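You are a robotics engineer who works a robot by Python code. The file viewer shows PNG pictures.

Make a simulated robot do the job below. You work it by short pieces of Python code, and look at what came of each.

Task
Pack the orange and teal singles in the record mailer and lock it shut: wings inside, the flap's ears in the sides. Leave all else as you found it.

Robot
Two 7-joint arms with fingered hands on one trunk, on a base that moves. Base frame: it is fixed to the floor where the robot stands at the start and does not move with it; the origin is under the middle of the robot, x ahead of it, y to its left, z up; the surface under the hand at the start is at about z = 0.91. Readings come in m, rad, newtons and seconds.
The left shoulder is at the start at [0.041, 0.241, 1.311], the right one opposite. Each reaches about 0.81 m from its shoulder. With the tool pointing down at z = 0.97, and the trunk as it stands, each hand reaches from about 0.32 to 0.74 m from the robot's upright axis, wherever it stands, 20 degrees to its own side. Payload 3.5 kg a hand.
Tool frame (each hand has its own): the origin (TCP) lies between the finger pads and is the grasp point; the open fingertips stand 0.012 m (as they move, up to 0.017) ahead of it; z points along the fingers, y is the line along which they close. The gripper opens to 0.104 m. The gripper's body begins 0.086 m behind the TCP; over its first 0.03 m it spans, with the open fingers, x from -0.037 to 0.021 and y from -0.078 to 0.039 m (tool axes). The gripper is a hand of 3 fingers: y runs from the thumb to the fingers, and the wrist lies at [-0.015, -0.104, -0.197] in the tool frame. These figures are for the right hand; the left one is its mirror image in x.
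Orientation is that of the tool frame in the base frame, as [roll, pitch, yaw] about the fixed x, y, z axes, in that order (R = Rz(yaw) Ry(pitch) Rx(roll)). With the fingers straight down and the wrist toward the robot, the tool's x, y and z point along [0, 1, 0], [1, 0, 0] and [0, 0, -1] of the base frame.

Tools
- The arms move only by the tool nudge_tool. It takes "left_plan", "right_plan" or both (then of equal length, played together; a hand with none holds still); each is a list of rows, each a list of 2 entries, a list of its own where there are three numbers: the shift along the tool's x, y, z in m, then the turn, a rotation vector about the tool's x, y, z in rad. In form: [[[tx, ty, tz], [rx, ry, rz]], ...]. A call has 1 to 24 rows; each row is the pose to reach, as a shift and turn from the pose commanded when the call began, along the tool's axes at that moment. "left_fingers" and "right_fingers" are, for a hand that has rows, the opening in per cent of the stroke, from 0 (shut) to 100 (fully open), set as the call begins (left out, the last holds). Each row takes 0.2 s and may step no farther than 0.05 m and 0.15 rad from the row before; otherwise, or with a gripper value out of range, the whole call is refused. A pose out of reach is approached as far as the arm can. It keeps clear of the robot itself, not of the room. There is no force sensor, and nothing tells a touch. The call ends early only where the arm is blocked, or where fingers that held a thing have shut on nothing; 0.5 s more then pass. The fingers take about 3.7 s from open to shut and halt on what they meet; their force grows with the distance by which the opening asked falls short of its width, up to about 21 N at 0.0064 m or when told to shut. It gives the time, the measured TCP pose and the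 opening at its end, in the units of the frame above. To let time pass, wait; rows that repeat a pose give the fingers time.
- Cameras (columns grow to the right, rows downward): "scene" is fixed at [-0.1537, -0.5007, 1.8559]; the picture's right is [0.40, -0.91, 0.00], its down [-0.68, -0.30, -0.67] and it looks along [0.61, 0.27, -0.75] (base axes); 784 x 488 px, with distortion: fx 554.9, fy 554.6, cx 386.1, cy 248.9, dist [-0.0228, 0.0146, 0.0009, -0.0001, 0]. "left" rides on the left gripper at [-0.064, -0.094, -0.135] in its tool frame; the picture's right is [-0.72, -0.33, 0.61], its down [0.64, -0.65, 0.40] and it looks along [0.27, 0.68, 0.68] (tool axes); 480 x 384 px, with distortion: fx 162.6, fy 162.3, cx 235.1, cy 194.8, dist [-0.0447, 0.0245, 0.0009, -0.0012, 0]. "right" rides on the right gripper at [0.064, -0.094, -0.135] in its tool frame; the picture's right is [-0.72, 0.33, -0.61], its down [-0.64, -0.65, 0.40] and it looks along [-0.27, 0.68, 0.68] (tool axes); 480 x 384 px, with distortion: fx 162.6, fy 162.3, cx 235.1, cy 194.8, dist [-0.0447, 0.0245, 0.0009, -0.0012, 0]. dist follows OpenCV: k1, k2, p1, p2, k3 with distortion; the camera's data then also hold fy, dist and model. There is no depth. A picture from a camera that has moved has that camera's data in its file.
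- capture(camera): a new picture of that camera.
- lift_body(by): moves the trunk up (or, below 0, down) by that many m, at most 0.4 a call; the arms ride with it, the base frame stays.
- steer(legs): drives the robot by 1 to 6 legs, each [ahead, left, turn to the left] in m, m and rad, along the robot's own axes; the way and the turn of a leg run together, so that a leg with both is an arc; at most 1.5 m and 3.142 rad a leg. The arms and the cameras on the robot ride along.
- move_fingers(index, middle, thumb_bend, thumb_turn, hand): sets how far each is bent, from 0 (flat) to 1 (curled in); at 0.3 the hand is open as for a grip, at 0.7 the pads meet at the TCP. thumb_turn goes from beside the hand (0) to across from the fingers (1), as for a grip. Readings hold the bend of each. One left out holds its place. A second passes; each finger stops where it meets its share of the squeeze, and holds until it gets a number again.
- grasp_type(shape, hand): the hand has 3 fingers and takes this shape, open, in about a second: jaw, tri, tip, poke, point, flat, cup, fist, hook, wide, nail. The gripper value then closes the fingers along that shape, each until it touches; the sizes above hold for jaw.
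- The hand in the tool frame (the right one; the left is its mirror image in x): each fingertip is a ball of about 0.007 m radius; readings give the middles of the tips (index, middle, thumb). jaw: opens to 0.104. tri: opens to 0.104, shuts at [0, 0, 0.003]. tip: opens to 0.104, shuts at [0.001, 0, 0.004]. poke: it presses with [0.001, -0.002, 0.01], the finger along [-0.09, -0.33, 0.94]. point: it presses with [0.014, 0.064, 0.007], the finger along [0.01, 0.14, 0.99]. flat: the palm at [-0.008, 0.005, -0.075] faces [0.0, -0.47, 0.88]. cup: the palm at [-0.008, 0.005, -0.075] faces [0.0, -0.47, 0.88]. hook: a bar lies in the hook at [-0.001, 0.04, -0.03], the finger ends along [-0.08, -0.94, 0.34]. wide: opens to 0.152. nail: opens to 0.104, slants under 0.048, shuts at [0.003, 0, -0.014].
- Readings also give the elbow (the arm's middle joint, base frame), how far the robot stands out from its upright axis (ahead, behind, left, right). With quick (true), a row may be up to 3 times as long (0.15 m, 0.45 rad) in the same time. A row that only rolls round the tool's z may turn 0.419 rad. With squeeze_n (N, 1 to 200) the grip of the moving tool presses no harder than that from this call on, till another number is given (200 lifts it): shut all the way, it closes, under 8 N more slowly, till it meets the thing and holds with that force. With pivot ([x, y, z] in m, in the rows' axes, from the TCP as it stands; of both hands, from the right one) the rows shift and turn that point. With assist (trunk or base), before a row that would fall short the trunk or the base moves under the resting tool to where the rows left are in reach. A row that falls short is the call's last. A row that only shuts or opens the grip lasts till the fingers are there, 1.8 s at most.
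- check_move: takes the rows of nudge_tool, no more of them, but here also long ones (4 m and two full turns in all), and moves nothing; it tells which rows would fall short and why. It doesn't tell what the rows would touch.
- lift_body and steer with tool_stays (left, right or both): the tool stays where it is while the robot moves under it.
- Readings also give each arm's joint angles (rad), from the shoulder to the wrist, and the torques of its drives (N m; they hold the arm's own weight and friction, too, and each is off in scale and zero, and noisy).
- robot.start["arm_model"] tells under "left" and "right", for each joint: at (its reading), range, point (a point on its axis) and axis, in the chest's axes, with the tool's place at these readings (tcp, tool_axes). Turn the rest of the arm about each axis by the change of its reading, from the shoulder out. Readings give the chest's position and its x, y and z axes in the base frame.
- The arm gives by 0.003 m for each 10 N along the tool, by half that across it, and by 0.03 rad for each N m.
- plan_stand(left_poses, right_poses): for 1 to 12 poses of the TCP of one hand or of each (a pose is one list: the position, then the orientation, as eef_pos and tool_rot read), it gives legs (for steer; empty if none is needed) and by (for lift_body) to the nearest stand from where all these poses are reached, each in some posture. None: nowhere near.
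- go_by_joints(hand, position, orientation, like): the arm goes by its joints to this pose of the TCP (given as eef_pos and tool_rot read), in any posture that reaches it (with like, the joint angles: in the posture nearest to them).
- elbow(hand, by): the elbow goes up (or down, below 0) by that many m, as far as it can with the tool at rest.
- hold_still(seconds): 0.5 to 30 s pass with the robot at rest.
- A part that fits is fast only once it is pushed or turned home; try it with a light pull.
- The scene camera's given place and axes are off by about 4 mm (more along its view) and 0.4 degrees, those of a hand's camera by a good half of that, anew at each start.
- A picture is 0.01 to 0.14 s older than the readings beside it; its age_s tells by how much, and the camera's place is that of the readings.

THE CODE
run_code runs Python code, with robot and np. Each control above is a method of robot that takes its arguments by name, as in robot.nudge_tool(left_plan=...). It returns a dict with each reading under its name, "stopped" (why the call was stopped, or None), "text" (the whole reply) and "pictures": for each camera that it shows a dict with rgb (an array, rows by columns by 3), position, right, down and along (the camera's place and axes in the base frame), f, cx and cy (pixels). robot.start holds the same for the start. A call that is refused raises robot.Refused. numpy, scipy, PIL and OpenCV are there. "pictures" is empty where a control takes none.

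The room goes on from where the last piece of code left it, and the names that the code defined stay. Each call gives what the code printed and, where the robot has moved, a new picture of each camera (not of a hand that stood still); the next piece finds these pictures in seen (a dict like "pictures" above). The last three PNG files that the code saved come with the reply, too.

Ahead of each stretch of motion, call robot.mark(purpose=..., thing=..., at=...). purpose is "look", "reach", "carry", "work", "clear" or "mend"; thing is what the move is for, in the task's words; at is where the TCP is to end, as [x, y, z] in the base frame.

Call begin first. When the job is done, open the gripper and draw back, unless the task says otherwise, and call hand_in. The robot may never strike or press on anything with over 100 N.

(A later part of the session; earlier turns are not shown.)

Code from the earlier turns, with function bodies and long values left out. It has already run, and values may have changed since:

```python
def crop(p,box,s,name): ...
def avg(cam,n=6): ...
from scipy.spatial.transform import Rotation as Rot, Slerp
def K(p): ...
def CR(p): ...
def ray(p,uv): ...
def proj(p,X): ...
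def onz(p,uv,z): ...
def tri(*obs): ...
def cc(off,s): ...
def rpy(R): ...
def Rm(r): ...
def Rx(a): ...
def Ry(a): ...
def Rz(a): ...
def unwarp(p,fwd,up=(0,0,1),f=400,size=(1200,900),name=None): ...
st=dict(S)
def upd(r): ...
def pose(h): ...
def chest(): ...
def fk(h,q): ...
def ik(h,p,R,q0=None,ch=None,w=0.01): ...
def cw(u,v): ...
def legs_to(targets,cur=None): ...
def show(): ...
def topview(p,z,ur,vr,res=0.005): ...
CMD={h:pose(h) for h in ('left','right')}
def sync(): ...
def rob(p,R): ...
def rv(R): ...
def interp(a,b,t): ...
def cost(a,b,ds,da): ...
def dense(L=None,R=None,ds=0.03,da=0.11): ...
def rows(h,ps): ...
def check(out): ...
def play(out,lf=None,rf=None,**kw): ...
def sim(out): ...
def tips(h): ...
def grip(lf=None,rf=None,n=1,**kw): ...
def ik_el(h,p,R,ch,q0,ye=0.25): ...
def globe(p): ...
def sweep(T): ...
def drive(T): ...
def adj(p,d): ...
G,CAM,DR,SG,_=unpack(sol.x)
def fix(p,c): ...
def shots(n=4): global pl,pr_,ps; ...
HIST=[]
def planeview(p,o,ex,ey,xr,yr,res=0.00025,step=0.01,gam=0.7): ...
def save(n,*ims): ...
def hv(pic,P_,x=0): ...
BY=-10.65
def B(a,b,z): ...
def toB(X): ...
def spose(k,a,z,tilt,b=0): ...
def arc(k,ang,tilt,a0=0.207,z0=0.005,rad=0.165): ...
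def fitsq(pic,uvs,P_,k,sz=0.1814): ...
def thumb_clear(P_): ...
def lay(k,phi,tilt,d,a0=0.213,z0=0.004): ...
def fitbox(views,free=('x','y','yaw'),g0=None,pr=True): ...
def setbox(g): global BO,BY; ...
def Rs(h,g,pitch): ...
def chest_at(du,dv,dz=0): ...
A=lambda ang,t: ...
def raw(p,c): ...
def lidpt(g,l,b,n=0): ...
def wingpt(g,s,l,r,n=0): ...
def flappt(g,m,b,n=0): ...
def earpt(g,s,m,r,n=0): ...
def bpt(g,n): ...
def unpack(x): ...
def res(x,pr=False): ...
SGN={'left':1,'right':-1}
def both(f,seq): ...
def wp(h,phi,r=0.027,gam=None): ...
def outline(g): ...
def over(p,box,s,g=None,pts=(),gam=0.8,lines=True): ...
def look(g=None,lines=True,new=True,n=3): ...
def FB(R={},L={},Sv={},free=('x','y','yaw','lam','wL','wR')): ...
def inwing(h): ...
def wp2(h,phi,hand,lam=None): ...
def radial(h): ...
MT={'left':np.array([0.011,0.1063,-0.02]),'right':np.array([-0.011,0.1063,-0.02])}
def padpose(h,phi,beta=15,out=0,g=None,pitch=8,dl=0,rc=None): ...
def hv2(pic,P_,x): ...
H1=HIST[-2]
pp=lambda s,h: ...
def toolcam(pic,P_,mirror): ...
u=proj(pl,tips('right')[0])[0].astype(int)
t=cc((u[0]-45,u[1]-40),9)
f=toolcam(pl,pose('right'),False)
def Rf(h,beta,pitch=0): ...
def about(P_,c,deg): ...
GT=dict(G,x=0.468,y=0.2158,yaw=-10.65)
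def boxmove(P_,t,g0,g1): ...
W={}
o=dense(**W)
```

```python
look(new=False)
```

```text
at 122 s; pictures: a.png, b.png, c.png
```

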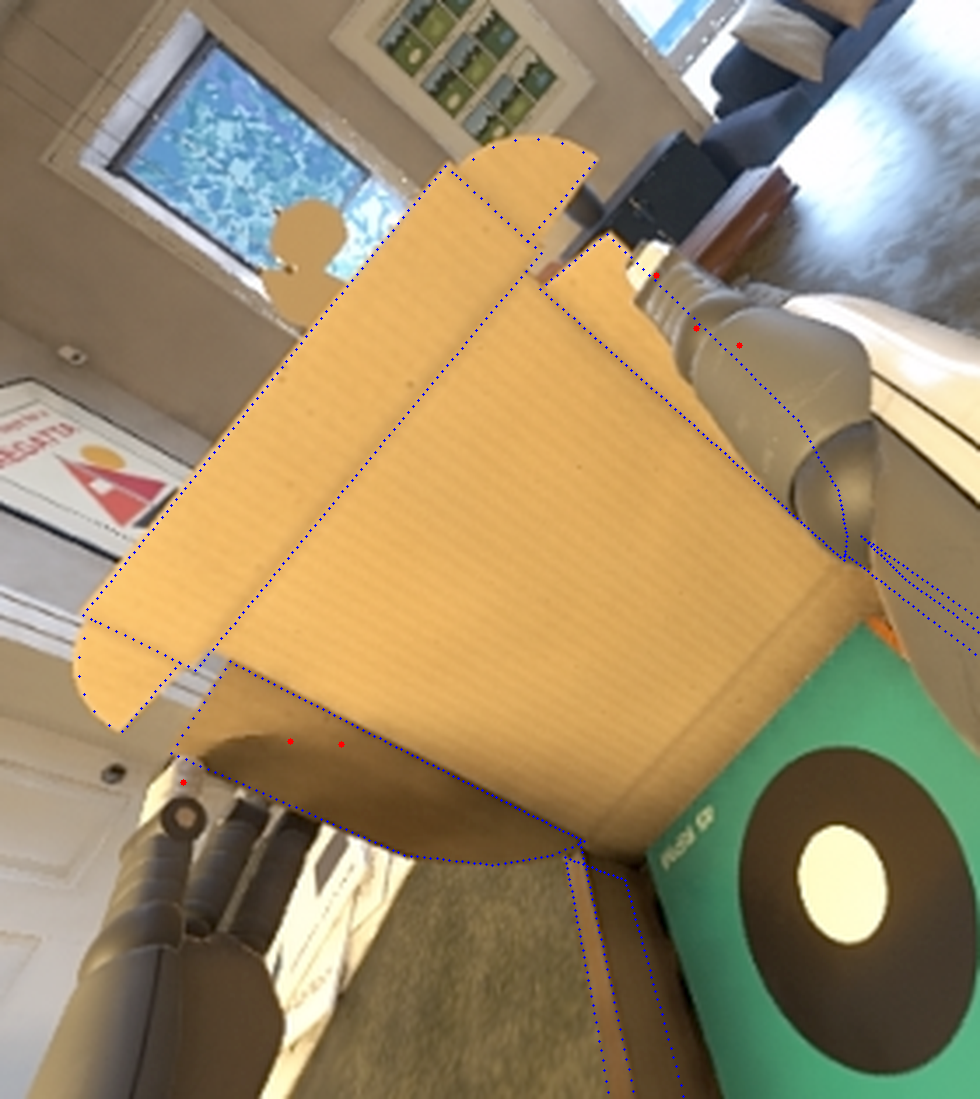

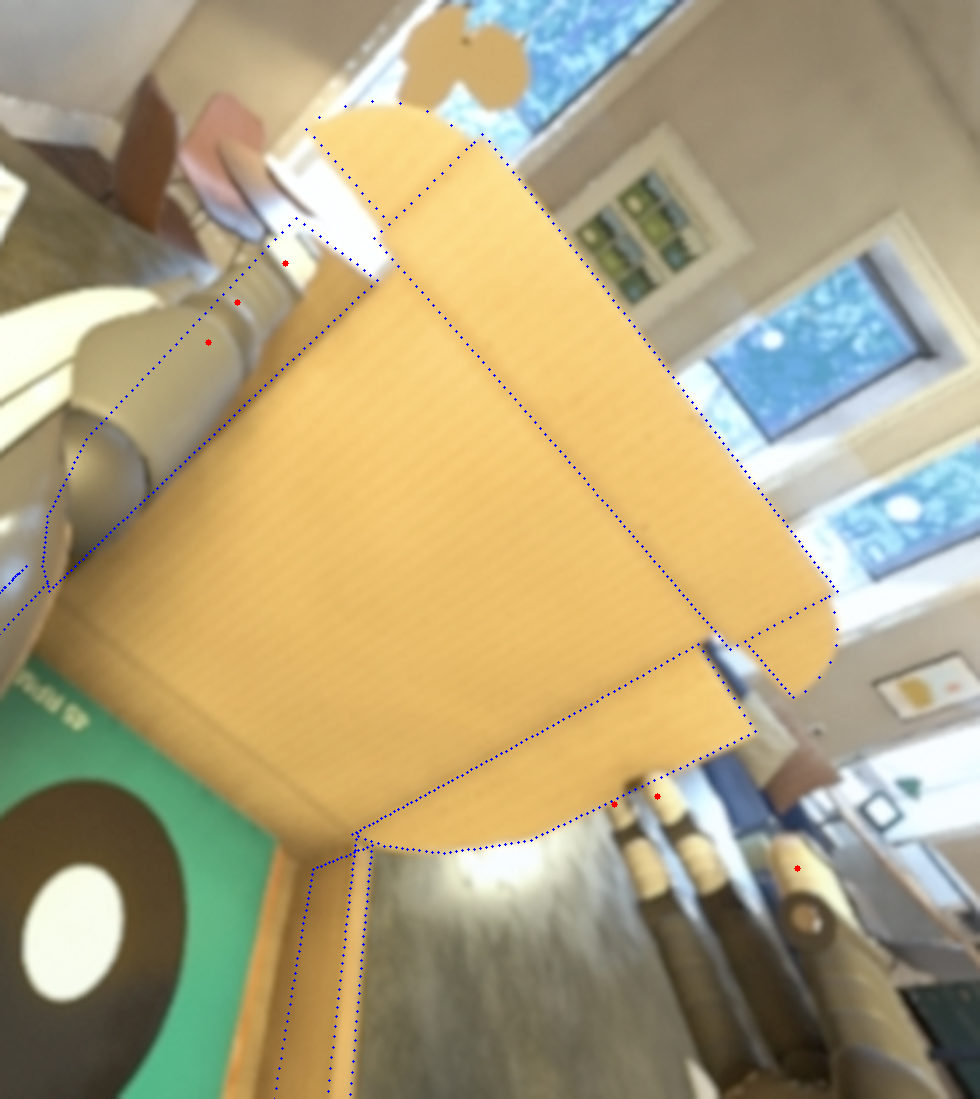

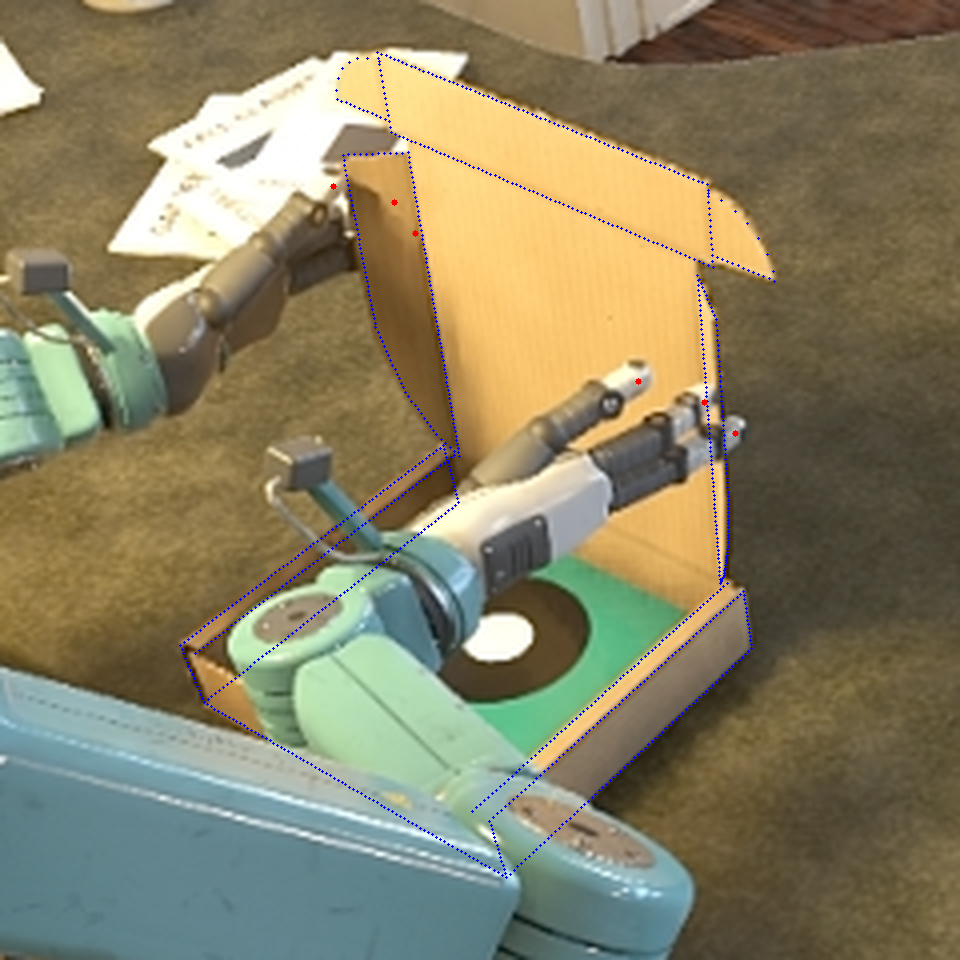

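```python
RHO=0.005;LC=0.128;SS=0.014
def padpose(h,phi,beta=3,out=0,pitch=18,g=None,dl=0,rc=None):
    g=g or G;f,b=np.radians(phi),np.radians(beta);er=np.array([np.cos(f),np.sin(f)]);en=np.array([np.sin(f),-np.cos(f)])
    if phi+beta<=90: C=.0377*er+.001*en+RHO*np.array([np.cos(b),-np.sin(b)])-SS*np.array([np.sin(b),np.cos(b)])
    else: C=(rc or (.0377-SS-RHO*(f+b-np.pi/2)))*er+(.001+RHO)*en
    R=Rf(h,beta,pitch);return lidpt(g,LC+dl,SGN[h]*(g['wl']+C[0]+out),C[1])-R@MT[h],R
W={k:[(CMD[h][0]+Rz(BY)@[da,SGN[h]*0.012,0],CMD[h][1]),padpose(h,23,3,0.010)] for k,h,da in (('L','left',-0.002),('R','right',-0.003))}
o=dense(**W,ds=[0.004,0.008],da=0.08)
if check(o):
    robot.mark(purpose="mend",thing="mailer's wings",at=W['R'][-1][0].tolist())
    play(o);G.update(wL=23,wR=24);look();print(st['left_joint torques'],st['right_joint torques'],st['left_fingertips'],st['right_fingertips'])
```

```text
7 rows; every row is in reach
left fingertips at the last pose, as now bent (base frame): [[0.687, 0.328, 1.114], [0.69, 0.327, 1.089], [0.651, 0.323, 1.156]]
right fingertips at the last pose, as now bent (base frame): [[0.635, 0.03, 1.114], [0.639, 0.02, 1.09], [0.603, 0.039, 1.156]]
left err mm [-0.   0.   0.5] rad 0.01 w 0.0958
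right err mm [-0.   0.2 -1.4] rad 0.003 w 0.0001
[9.51, 0.96, 2.33, 3.1, -0.36, 0.47, -0.08] [11.32, 1.68, 4.87, 2.92, -0.63, 0.15, -0.29] [[-0.0121, 0.096, -0.0245], [0.0112, 0.1064, -0.0192], [-0.04, 0.0571, -0.0468]] [[0.0111, 0.0958, -0.0235], [-0.0113, 0.1061, -0.0185], [0.0419, 0.0563, -0.0475]]
at 124 s; pictures: scene, right, left, a.png, b.png, c.png
```

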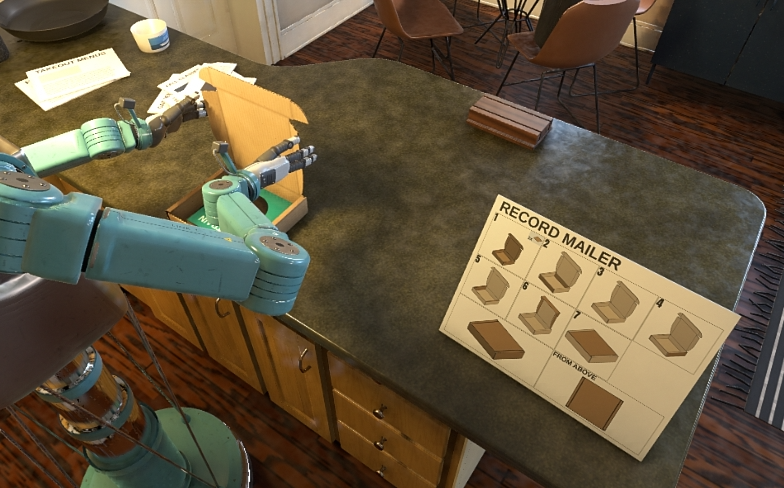

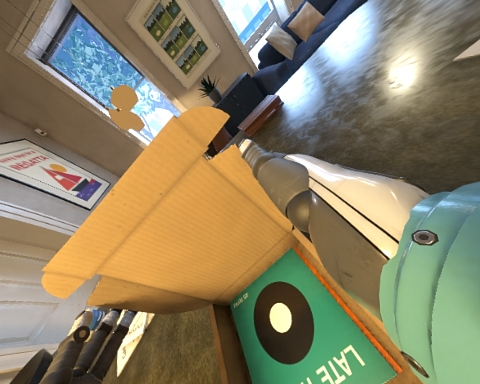

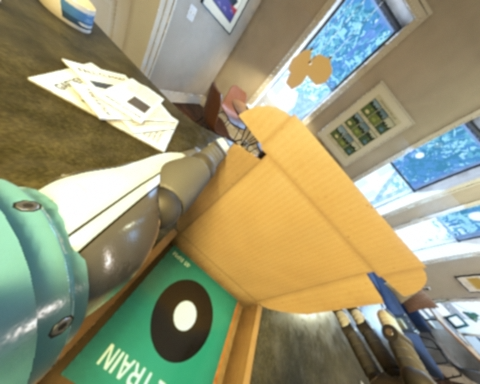

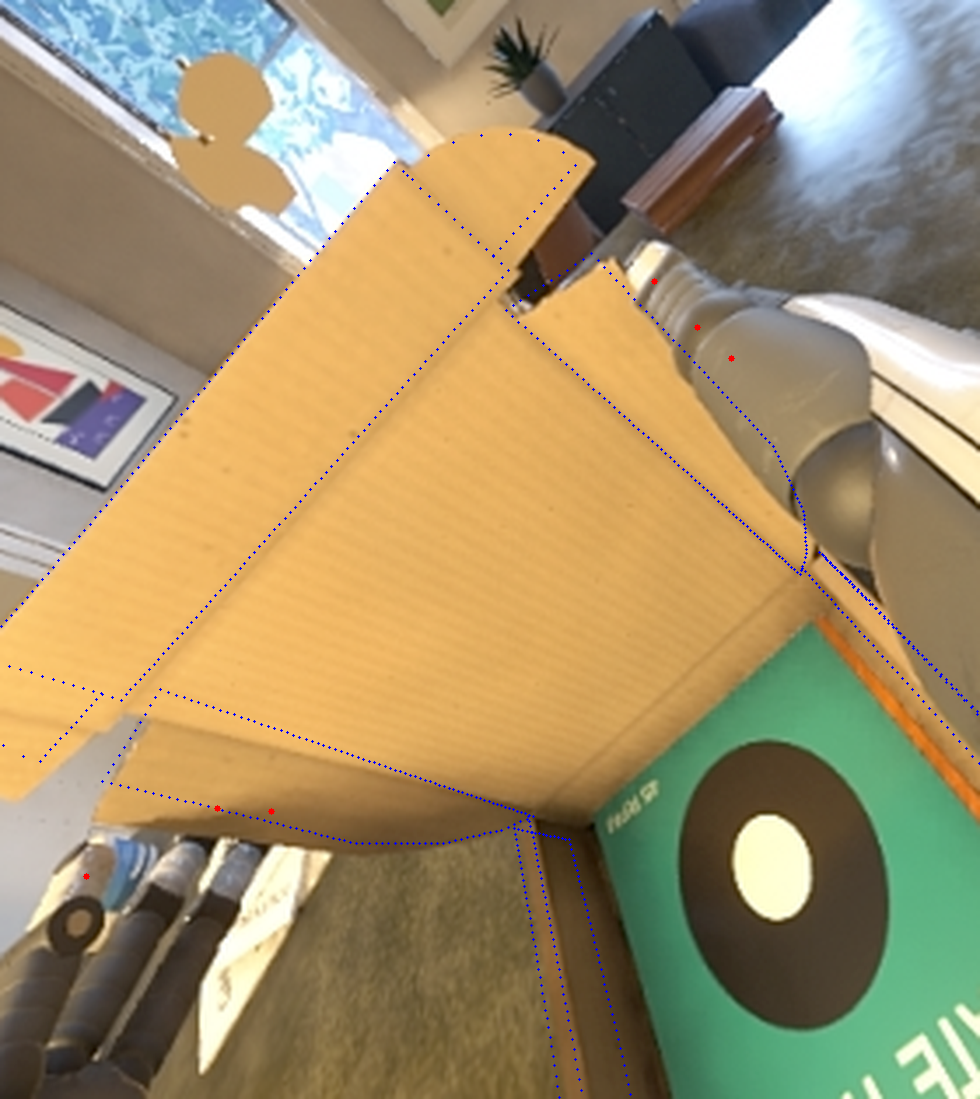

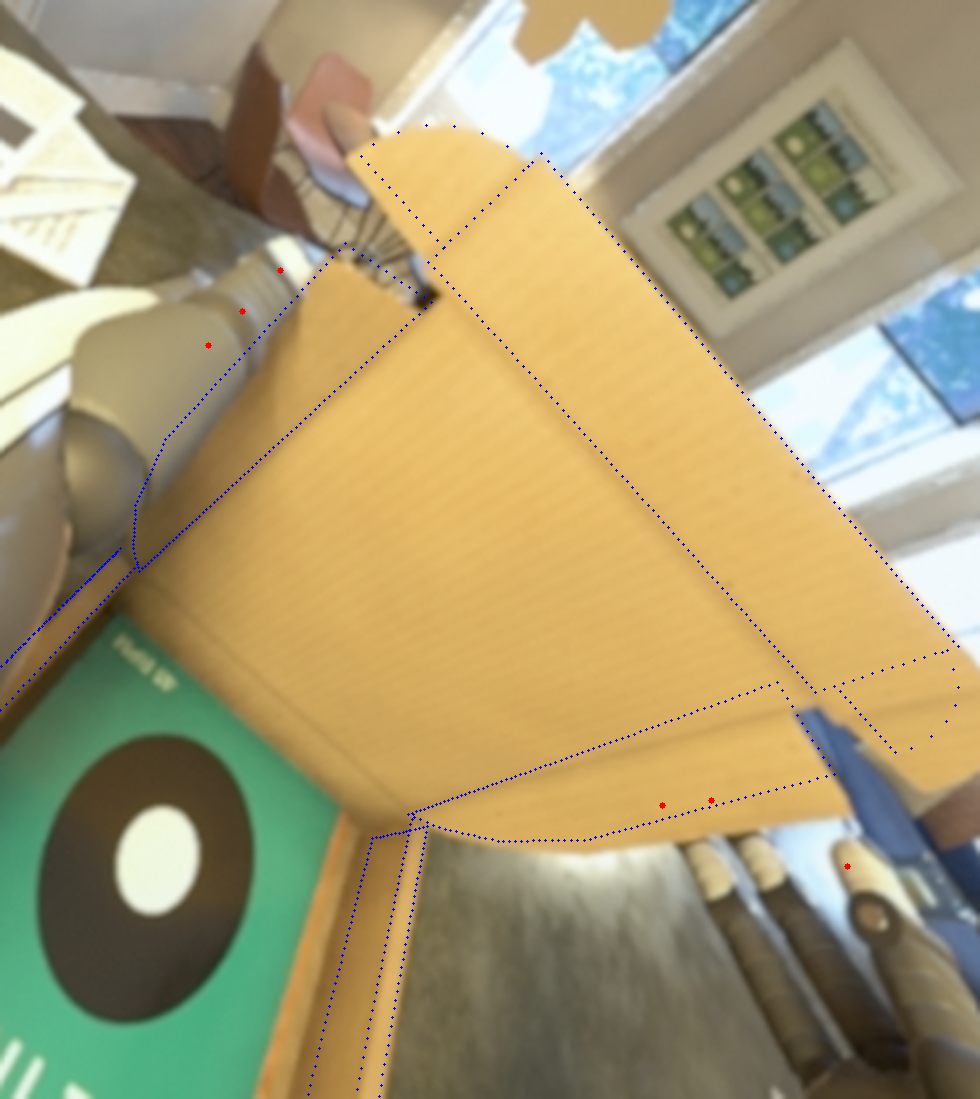

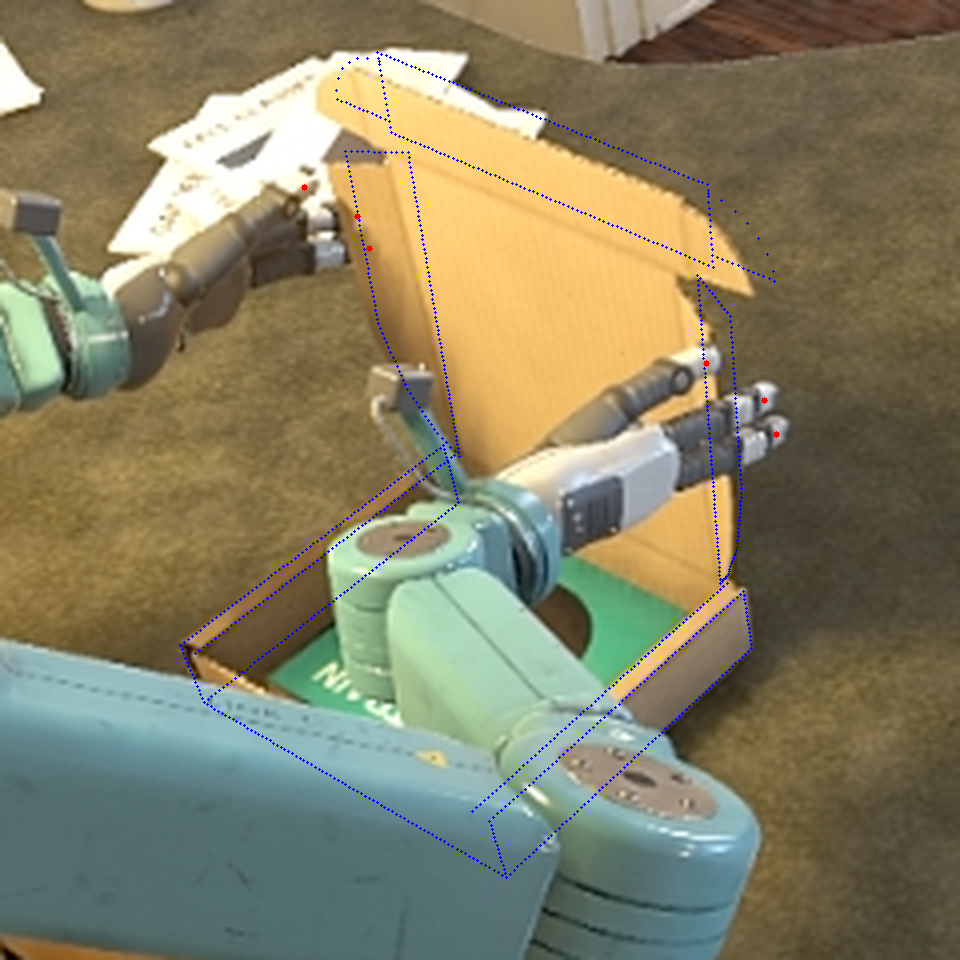

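```python
FB(dict(topR=(398,158),earR=(598,161),crR=(502,297),wnR=(520,319),wingR=(612,258),earL=(17,803),wingL=(92,823),BtL=(513,833),BtR=(821,551)),dict(topL=(543,155),earL=(344,154),crL=(443,294),wnL=(421,315),wingR=(853,817),earR=(925,794),BtR=(427,826)),dict(earR=(753,296),topL=(353,62),FtL=(180,643),topR=(684,195),BtR=(745,590),BbR=(752,651),wingL=(329,165)))
print(inwing('left'),inwing('right'))
seq=[(25,2,0.006),(25,2,0.001),(28,2,-.001),(34,2,-.0015),(41,2,-.002),(48,2,-.002),(55,2,-.002),(62,2,-.002),(69,2,-.002)]
o=dense(**both(padpose,seq),ds=0.004)
if check(o):
    robot.mark(purpose="work",thing="mailer's wings",at=o['right'][-1][0].tolist())
    play(o);G.update(wL=69,wR=69);look();print(st['left_joint torques'],st['right_joint torques'],st['left_fingertips'],st['right_fingertips'])
```

```text
{'x': 0.4439, 'y': 0.2111, 'yaw': -9.4398, 'lam': -0.0147, 'wL': 23.852, 'wR': 23.1562} res [-1.2  1.  -2.   0.9 -2.1  1.5 -1.6  0.2 -0.8  0.7 -1.  -0.4 -1.6 -0.5  0.8 -1.3  0.1  0.1  0.8  0.5  1.7  1.6  1.1  1.2  1.8  0.2  0.  -0.5 -0.   0.5  0.5
  0.8  0.7  0.1 -0.1  1.4  0.3  0.9  0.   1.8 -0.1  0.6  0.3 -0.3 -0.5  0.1]
lid deg -0.8 shift [-0.019  -0.0087  0.    ]
[[ 0.1538  0.0414 -0.0248]
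 [ 0.1282  0.0419 -0.0297]
 [ 0.1932  0.0495  0.0094]] [[ 0.1502  0.0381 -0.0233]
 [ 0.1255  0.0389 -0.028 ]
 [ 0.1932  0.047   0.0108]]
18 rows; every row is in reach
left fingertips at the last pose, as now bent (base frame): [[0.65, 0.297, 1.115], [0.655, 0.298, 1.089], [0.616, 0.295, 1.155]]
right fingertips at the last pose, as now bent (base frame): [[0.611, 0.063, 1.114], [0.614, 0.06, 1.09], [0.578, 0.075, 1.157]]
left err mm [0.5 2.4 1.2] rad 0.011 w 0.0002
right err mm [-0.6 -2.  -0.8] rad 0.008 w 0.096
[7.96, -2.4, 0.15, 3.95, -0.08, 0.85, -0.21] [10.78, -1.81, 4.68, 3.79, -0.83, -0.9, -0.31] [[-0.0113, 0.0955, -0.0234], [0.0103, 0.1088, -0.0228], [-0.04, 0.0571, -0.0468]] [[0.012, 0.0954, -0.024], [-0.0112, 0.1068, -0.0213], [0.0419, 0.0563, -0.0475]]
at 128 s; pictures: scene, right, left, a.png, b.png, c.png
```

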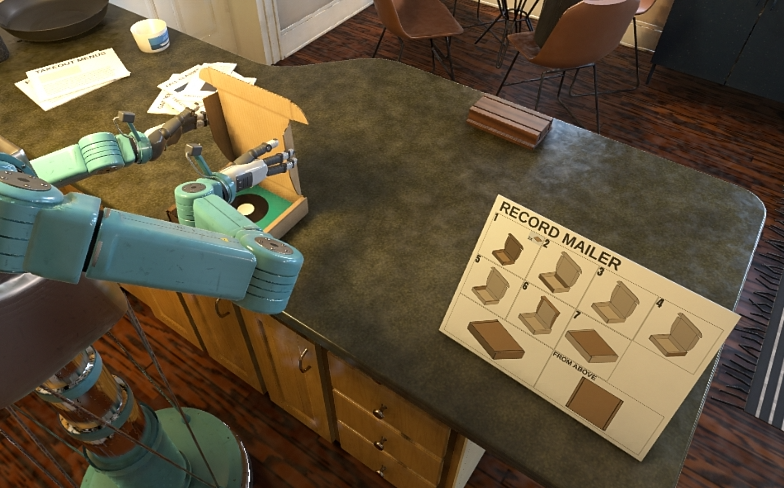

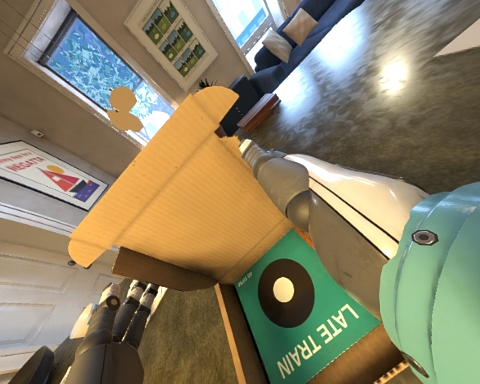

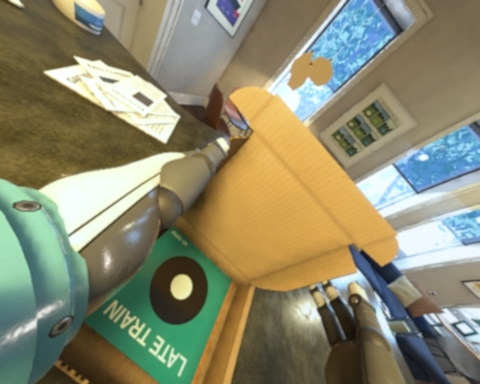

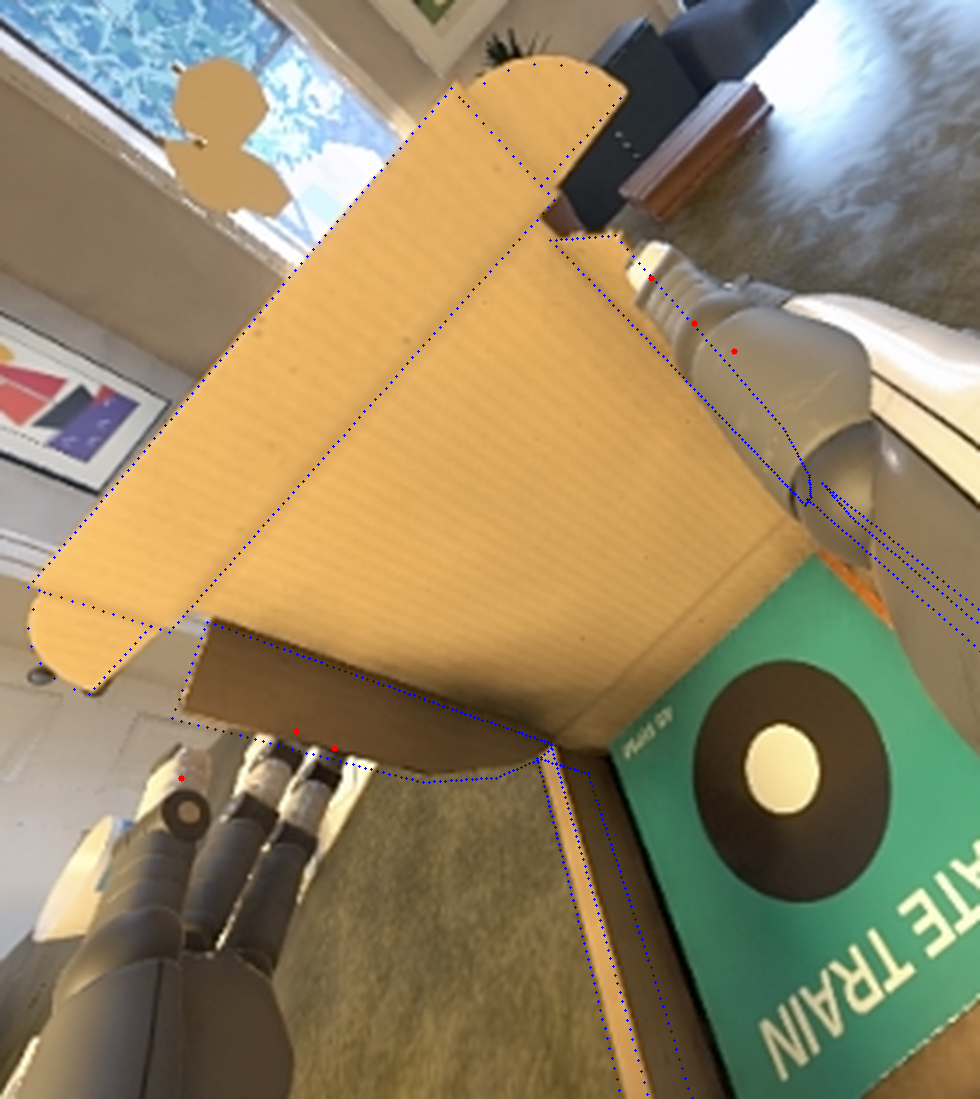

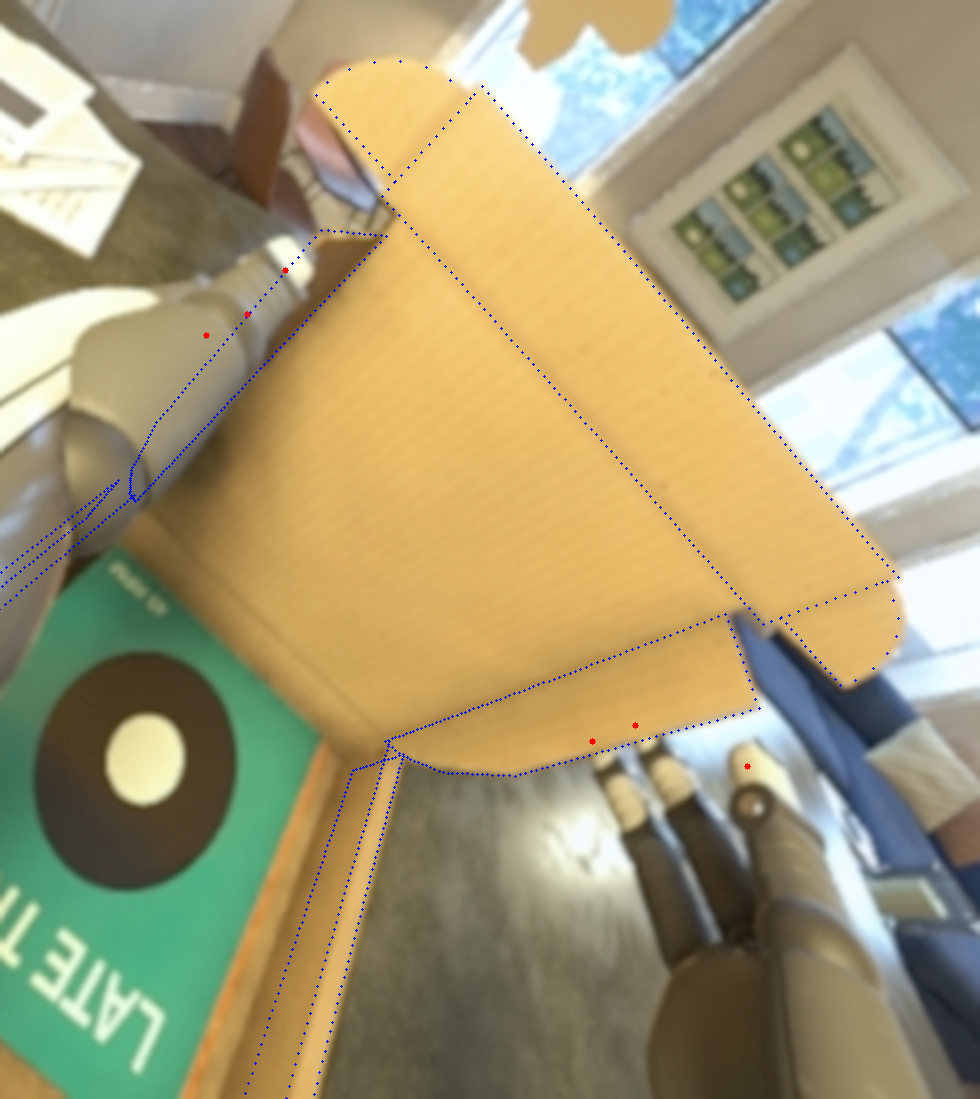

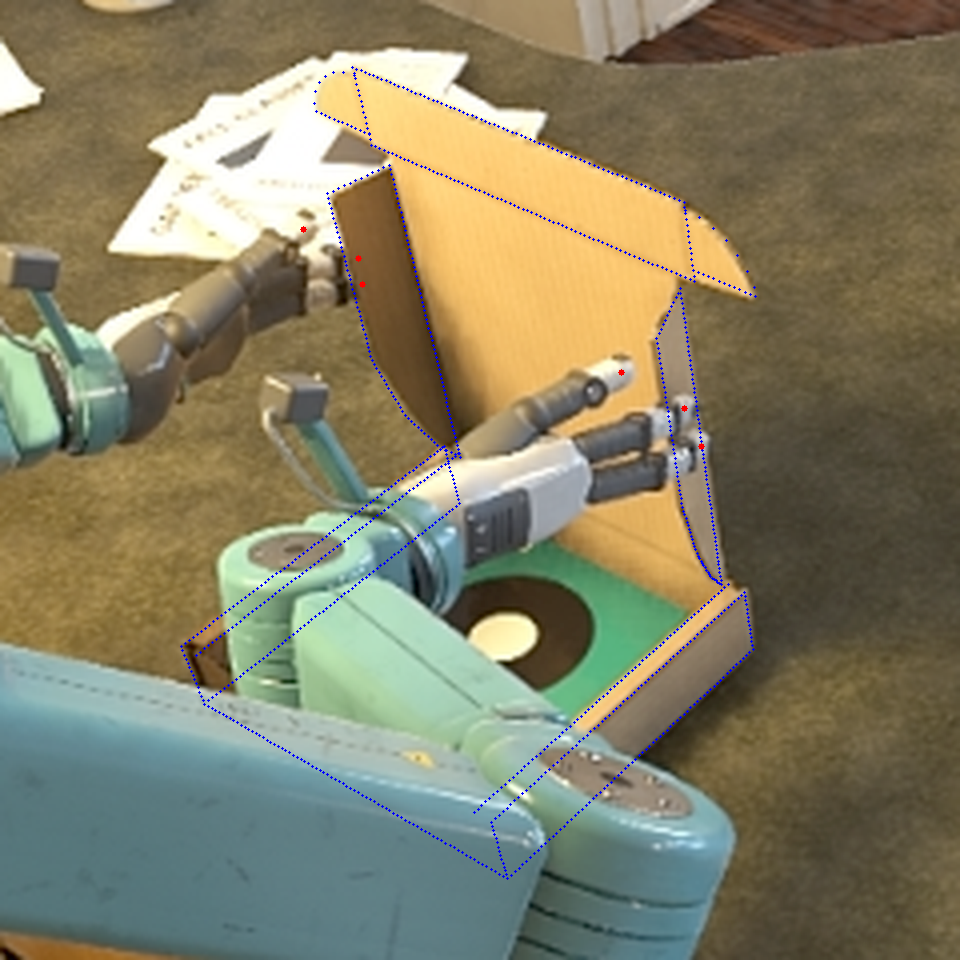

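```python
seq=[(76,2,-.0025),(82,2,-.003),(88,2,-.004),(94,4,-.0055),(100,8,-.0065)]
play(dense(**both(padpose,seq),ds=0.005));G.update(wL=100,wR=100);look();print(st['left_joint torques'],st['right_joint torques'],st['left_fingertips'],st['right_fingertips'])
```

```text
left err mm [0.6 2.5 0.7] rad 0.019 w 0.096
right err mm [-0.6 -1.  -0.8] rad 0.015 w 0.0
[7.67, -2.08, -0.55, 3.97, 0.11, 1.01, -0.2] [10.6, -2.01, 4.6, 4.92, -1.02, -1.08, -0.38] [[-0.0115, 0.0964, -0.0251], [0.0112, 0.1064, -0.0193], [-0.04, 0.0571, -0.0468]] [[0.0122, 0.0971, -0.0251], [-0.0109, 0.107, -0.0198], [0.0419, 0.0563, -0.0475]]
at 130 s; pictures: scene, right, left, a.png, b.png, c.png
```

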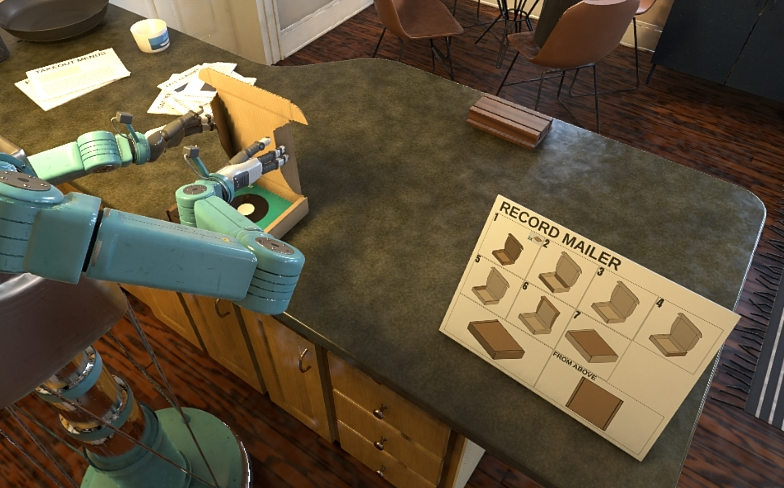

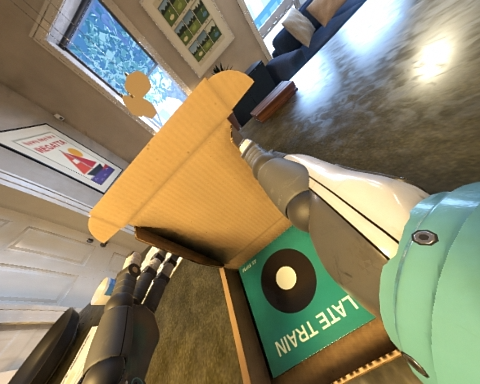

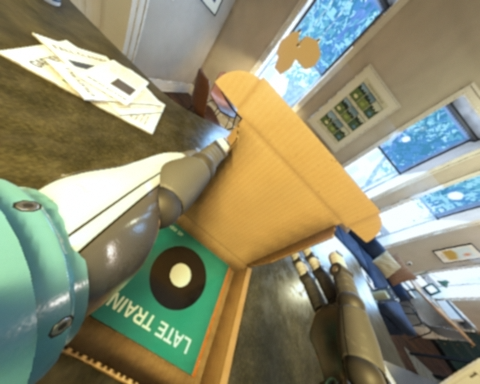

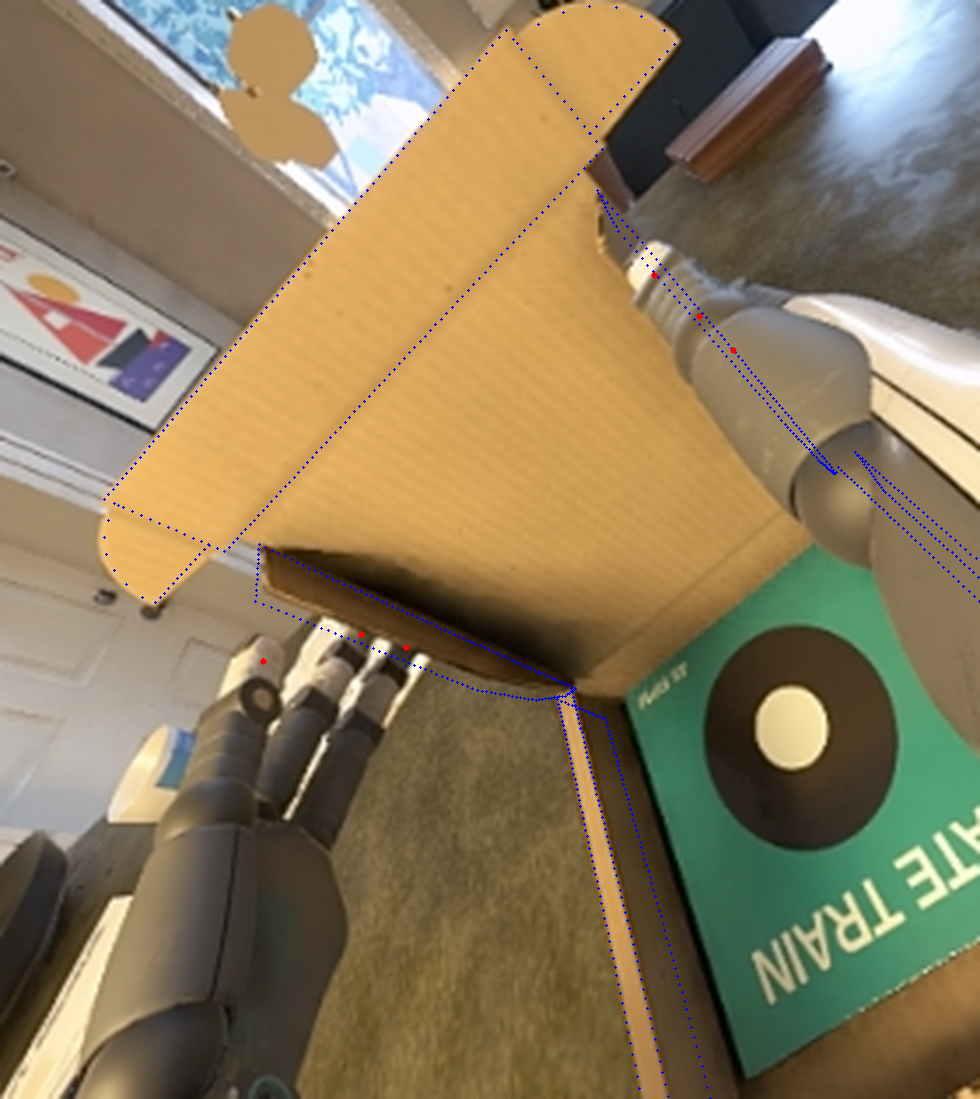

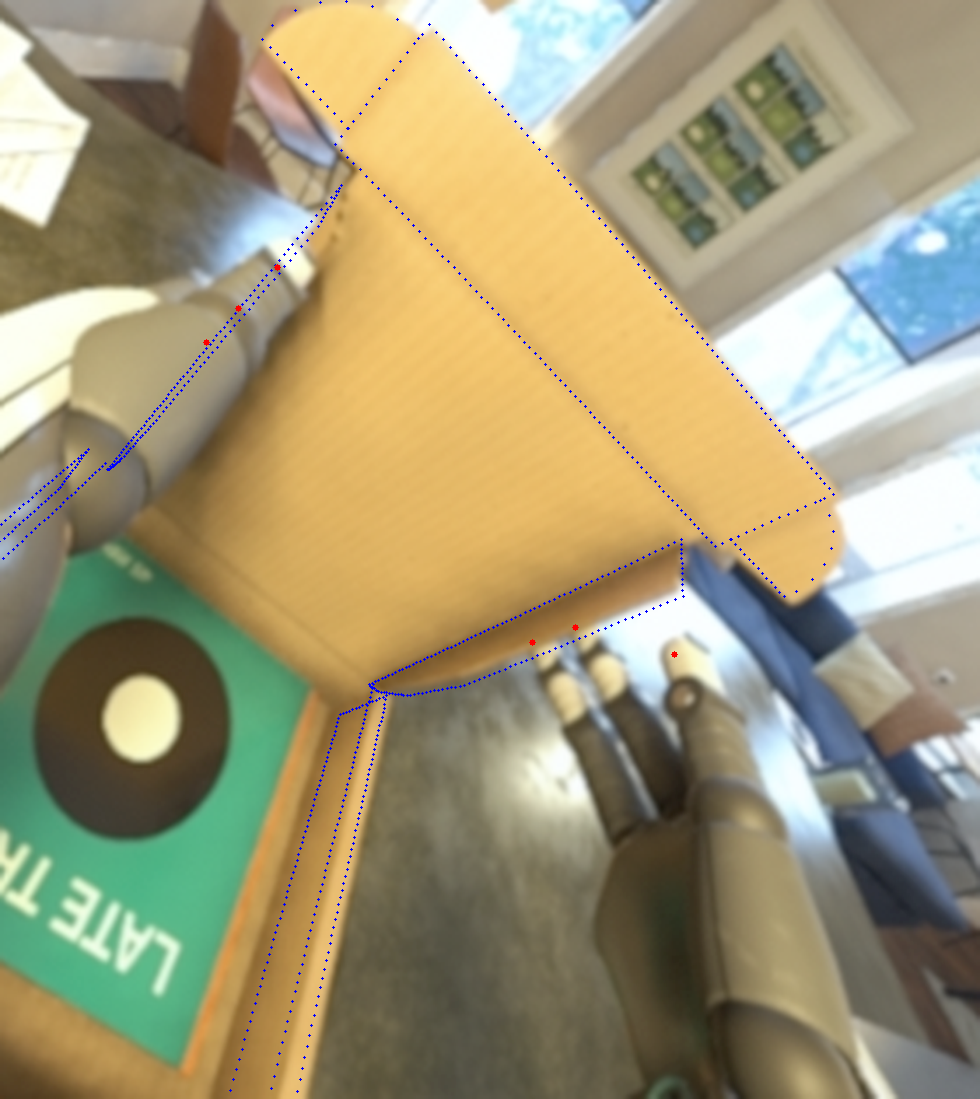

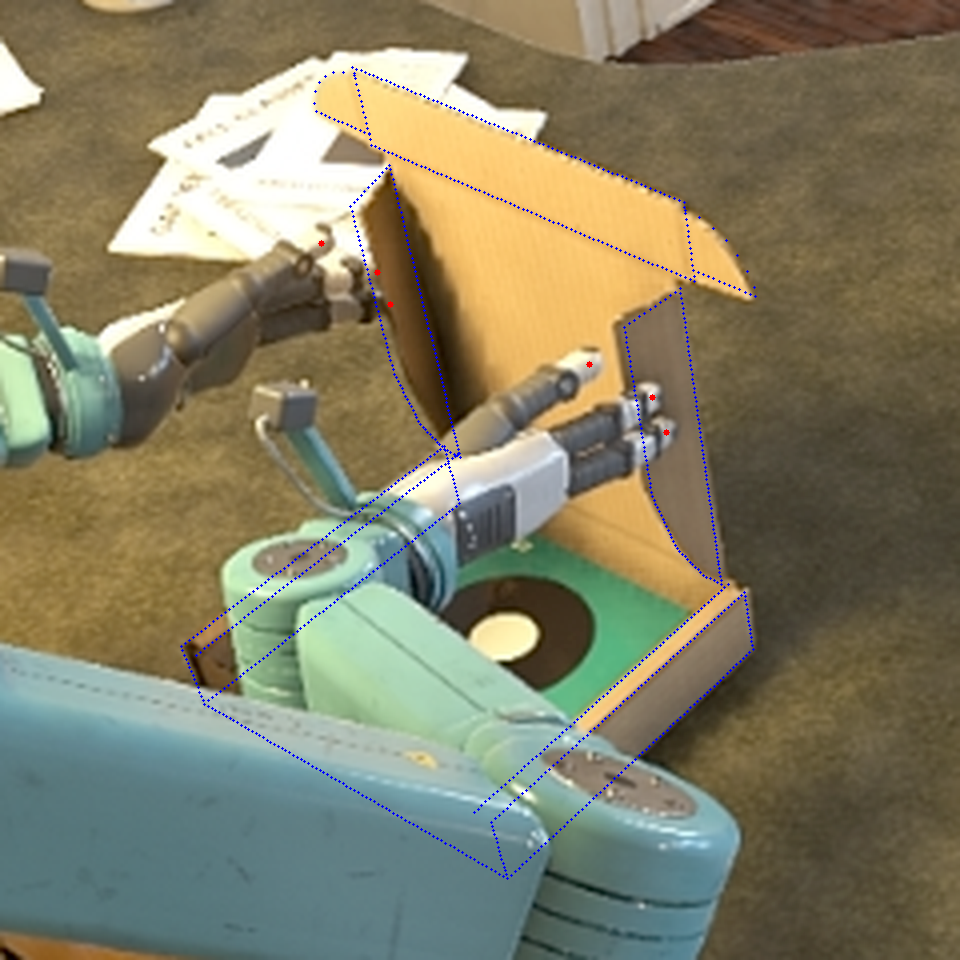

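```python
FB(dict(topR=(504,23),earR=(682,41),crR=(583,171),wingR=(599,247),earL=(153,606),wingL=(266,586),BtL=(558,700),topL=(104,496)),dict(topL=(431,28),earL=(262,42),crL=(356,170),wingL=(337,243),wingR=(681,582),earR=(794,607),BtR=(393,698),topR=(840,496)),dict(earR=(753,296),topL=(353,62),FtL=(180,643),BtR=(745,590),BbR=(752,651),wingL=(363,208),wingR=(615,324)))
print(inwing('left'),inwing('right'))
def inlid(X,g=None):
    g=g or G;o=lidpt(g,0,0);M=np.array([lidpt(g,1,0)-o,lidpt(g,0,1)-o,lidpt(g,0,0,1)-o]);return (np.array(X)-o)@M.T
C0={h:inlid(CMD[h][0]+CMD[h][1]@MT[h]) for h in SGN};print(C0,[inlid(tips(h)[1]) for h in SGN])
GS=dict(G)
def swing(h,lam,beta,pitch):
    t=np.clip(lam/76,0,1);u=(beta-8)/47;g=dict(GS,lam=np.radians(lam));d=Rz(BY)@[0.012*t,0.004*t,0];g['x']+=d[0];g['y']+=d[1]
    l,b,n=C0[h];R=Rf(h,beta,pitch)
    return lidpt(g,l-0.003*np.clip((lam+1)/25,0,1),b+SGN[h]*0.0035*u,n-0.004*u)-R@MT[h],R
SW=[(0,14,17),(1,20,16),(3,26,15),(5,32,14),(8,38,13),(11,43,12),(15,48,11),(19,52,10),(23,55,10),(27,55,10),(31,55,10)]
SW2=[(a,55,10) for a in range(35,76,4)]
def lidcloud(g):
    P_=[lidpt(g,l,b) for l in np.linspace(0,.216,22) for b in (-.105,0,.105)]+[flappt(g,m,b) for m in np.linspace(0,.047,6) for b in np.linspace(-.116,.116,24)]
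    return np.array(P_+[earpt(g,s,max(.007,rr*np.sin(t)),rr*np.cos(t)) for s in(1,-1) for rr in (.015,.03,.0425) for t in np.linspace(0,1.57,8)])
for a_ in SW[::2]+SW2[::2]:
    p,R=swing('right',*a_);cl=lidcloud(dict(GS,lam=np.radians(a_[0])))
    print(a_,{n:round(float(np.linalg.norm(cl-(p+R@v),axis=1).min()),3) for n,v in dict(cam=[.064,-.094,-.135],thumb=[.042,.056,-.047],thb=[.035,.02,-.07],idx=[.011,.096,-.025]).items()},toB(p+R@MT['right']).round(3),toB(p+R@[-.015,-.104,-.197]).round(3))
o=dense(**both(swing,SW+SW2));sim(o);check(o)
```

```text
{'x': 0.4435, 'y': 0.2119, 'yaw': -9.843, 'lam': -0.0104, 'wL': 111.3232, 'wR': 112.8728} res [ 1.4  1.2 -0.9  0.3  0.4 -0.1  0.8  0.3  1.  -1.2  0.8  0.4  0.2 -0.4  0.2  1.   0.1 -0.4  0.6 -0.2  0.7 -0.3 -0.1 -0.  -2.8  0.6 -1.9 -1.3 -1.6  0.1 -0.6
  0.9  0.2  0.9 -0.1  1.6  0.2  0.8 -0.2  1.1  0.2  0.2 -0.1  0.6 -0.3 -0.5]
lid deg -0.6 shift [-0.0195 -0.0082  0.    ]
[[ 0.1539  0.0263 -0.0082]
 [ 0.1289  0.0217 -0.0082]
 [ 0.1942  0.0602 -0.0161]] [[ 0.1531  0.0254 -0.0056]
 [ 0.1278  0.0209 -0.0058]
 [ 0.1949  0.0601 -0.0153]]
{'left': array([0.1281, 0.1014, 0.0224]), 'right': array([ 0.1281, -0.1   ,  0.021 ])} [array([0.1289, 0.1048, 0.0232]), array([ 0.1278, -0.1024,  0.0216])]
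(0, 14, 17) {'cam': 0.22, 'thumb': 0.061, 'thb': 0.103, 'idx': 0.026} [ 0.192 -0.1    0.175] [-0.064 -0.165  0.252]
(3, 26, 15) {'cam': 0.211, 'thumb': 0.057, 'thb': 0.099, 'idx': 0.024} [ 0.187 -0.101  0.174] [-0.053 -0.218  0.241]
(8, 38, 13) {'cam': 0.193, 'thumb': 0.05, 'thb': 0.087, 'idx': 0.02} [ 0.178 -0.102  0.171] [-0.034 -0.268  0.229]
(15, 48, 11) {'cam': 0.174, 'thumb': 0.043, 'thb': 0.07, 'idx': 0.016} [ 0.165 -0.102  0.165] [-0.016 -0.304  0.213]
(23, 55, 10) {'cam': 0.157, 'thumb': 0.035, 'thb': 0.052, 'idx': 0.011} [ 0.151 -0.102  0.156] [-0.004 -0.325  0.2  ]
(31, 55, 10) {'cam': 0.145, 'thumb': 0.03, 'thb': 0.039, 'idx': 0.007} [ 0.138 -0.102  0.146] [-0.017 -0.324  0.19 ]
(35, 55, 10) {'cam': 0.14, 'thumb': 0.028, 'thb': 0.033, 'idx': 0.004} [ 0.132 -0.102  0.14 ] [-0.023 -0.324  0.184]
(43, 55, 10) {'cam': 0.13, 'thumb': 0.028, 'thb': 0.022, 'idx': 0.002} [ 0.121 -0.101  0.127] [-0.034 -0.324  0.171]
(51, 55, 10) {'cam': 0.123, 'thumb': 0.03, 'thb': 0.016, 'idx': 0.005} [ 0.112 -0.101  0.113] [-0.043 -0.323  0.157]
(59, 55, 10) {'cam': 0.12, 'thumb': 0.035, 'thb': 0.02, 'idx': 0.005} [ 0.106 -0.1    0.097] [-0.05  -0.323  0.141]
(67, 55, 10) {'cam': 0.12, 'thumb': 0.04, 'thb': 0.031, 'idx': 0.007} [ 0.101 -0.1    0.081] [-0.054 -0.323  0.124]
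(75, 55, 10) {'cam': 0.124, 'thumb': 0.045, 'thb': 0.043, 'idx': 0.008} [ 0.099 -0.1    0.063] [-0.056 -0.322  0.107]
left 22 [ 0.51  0.79 -1.35  1.35  0.09  0.66  2.2 ] 0.0 elbow [0.301 0.694 1.211] chest-rel [ 0.138  0.436 -0.199]
right 22 [ 0.13  0.59 -0.57  1.3   2.32 -0.88 -0.38] 0.0 elbow [ 0.089 -0.111  1.157] chest-rel [ 0.079 -0.395 -0.254]
23 rows; every row is in reach
left fingertips at the last pose, as now bent (base frame): [[0.552, 0.306, 1.0], [0.558, 0.301, 0.975], [0.53, 0.338, 1.035]]
right fingertips at the last pose, as now bent (base frame): [[0.515, 0.095, 1.002], [0.521, 0.098, 0.977], [0.482, 0.072, 1.038]]
at 130 s; pictures: scene
```

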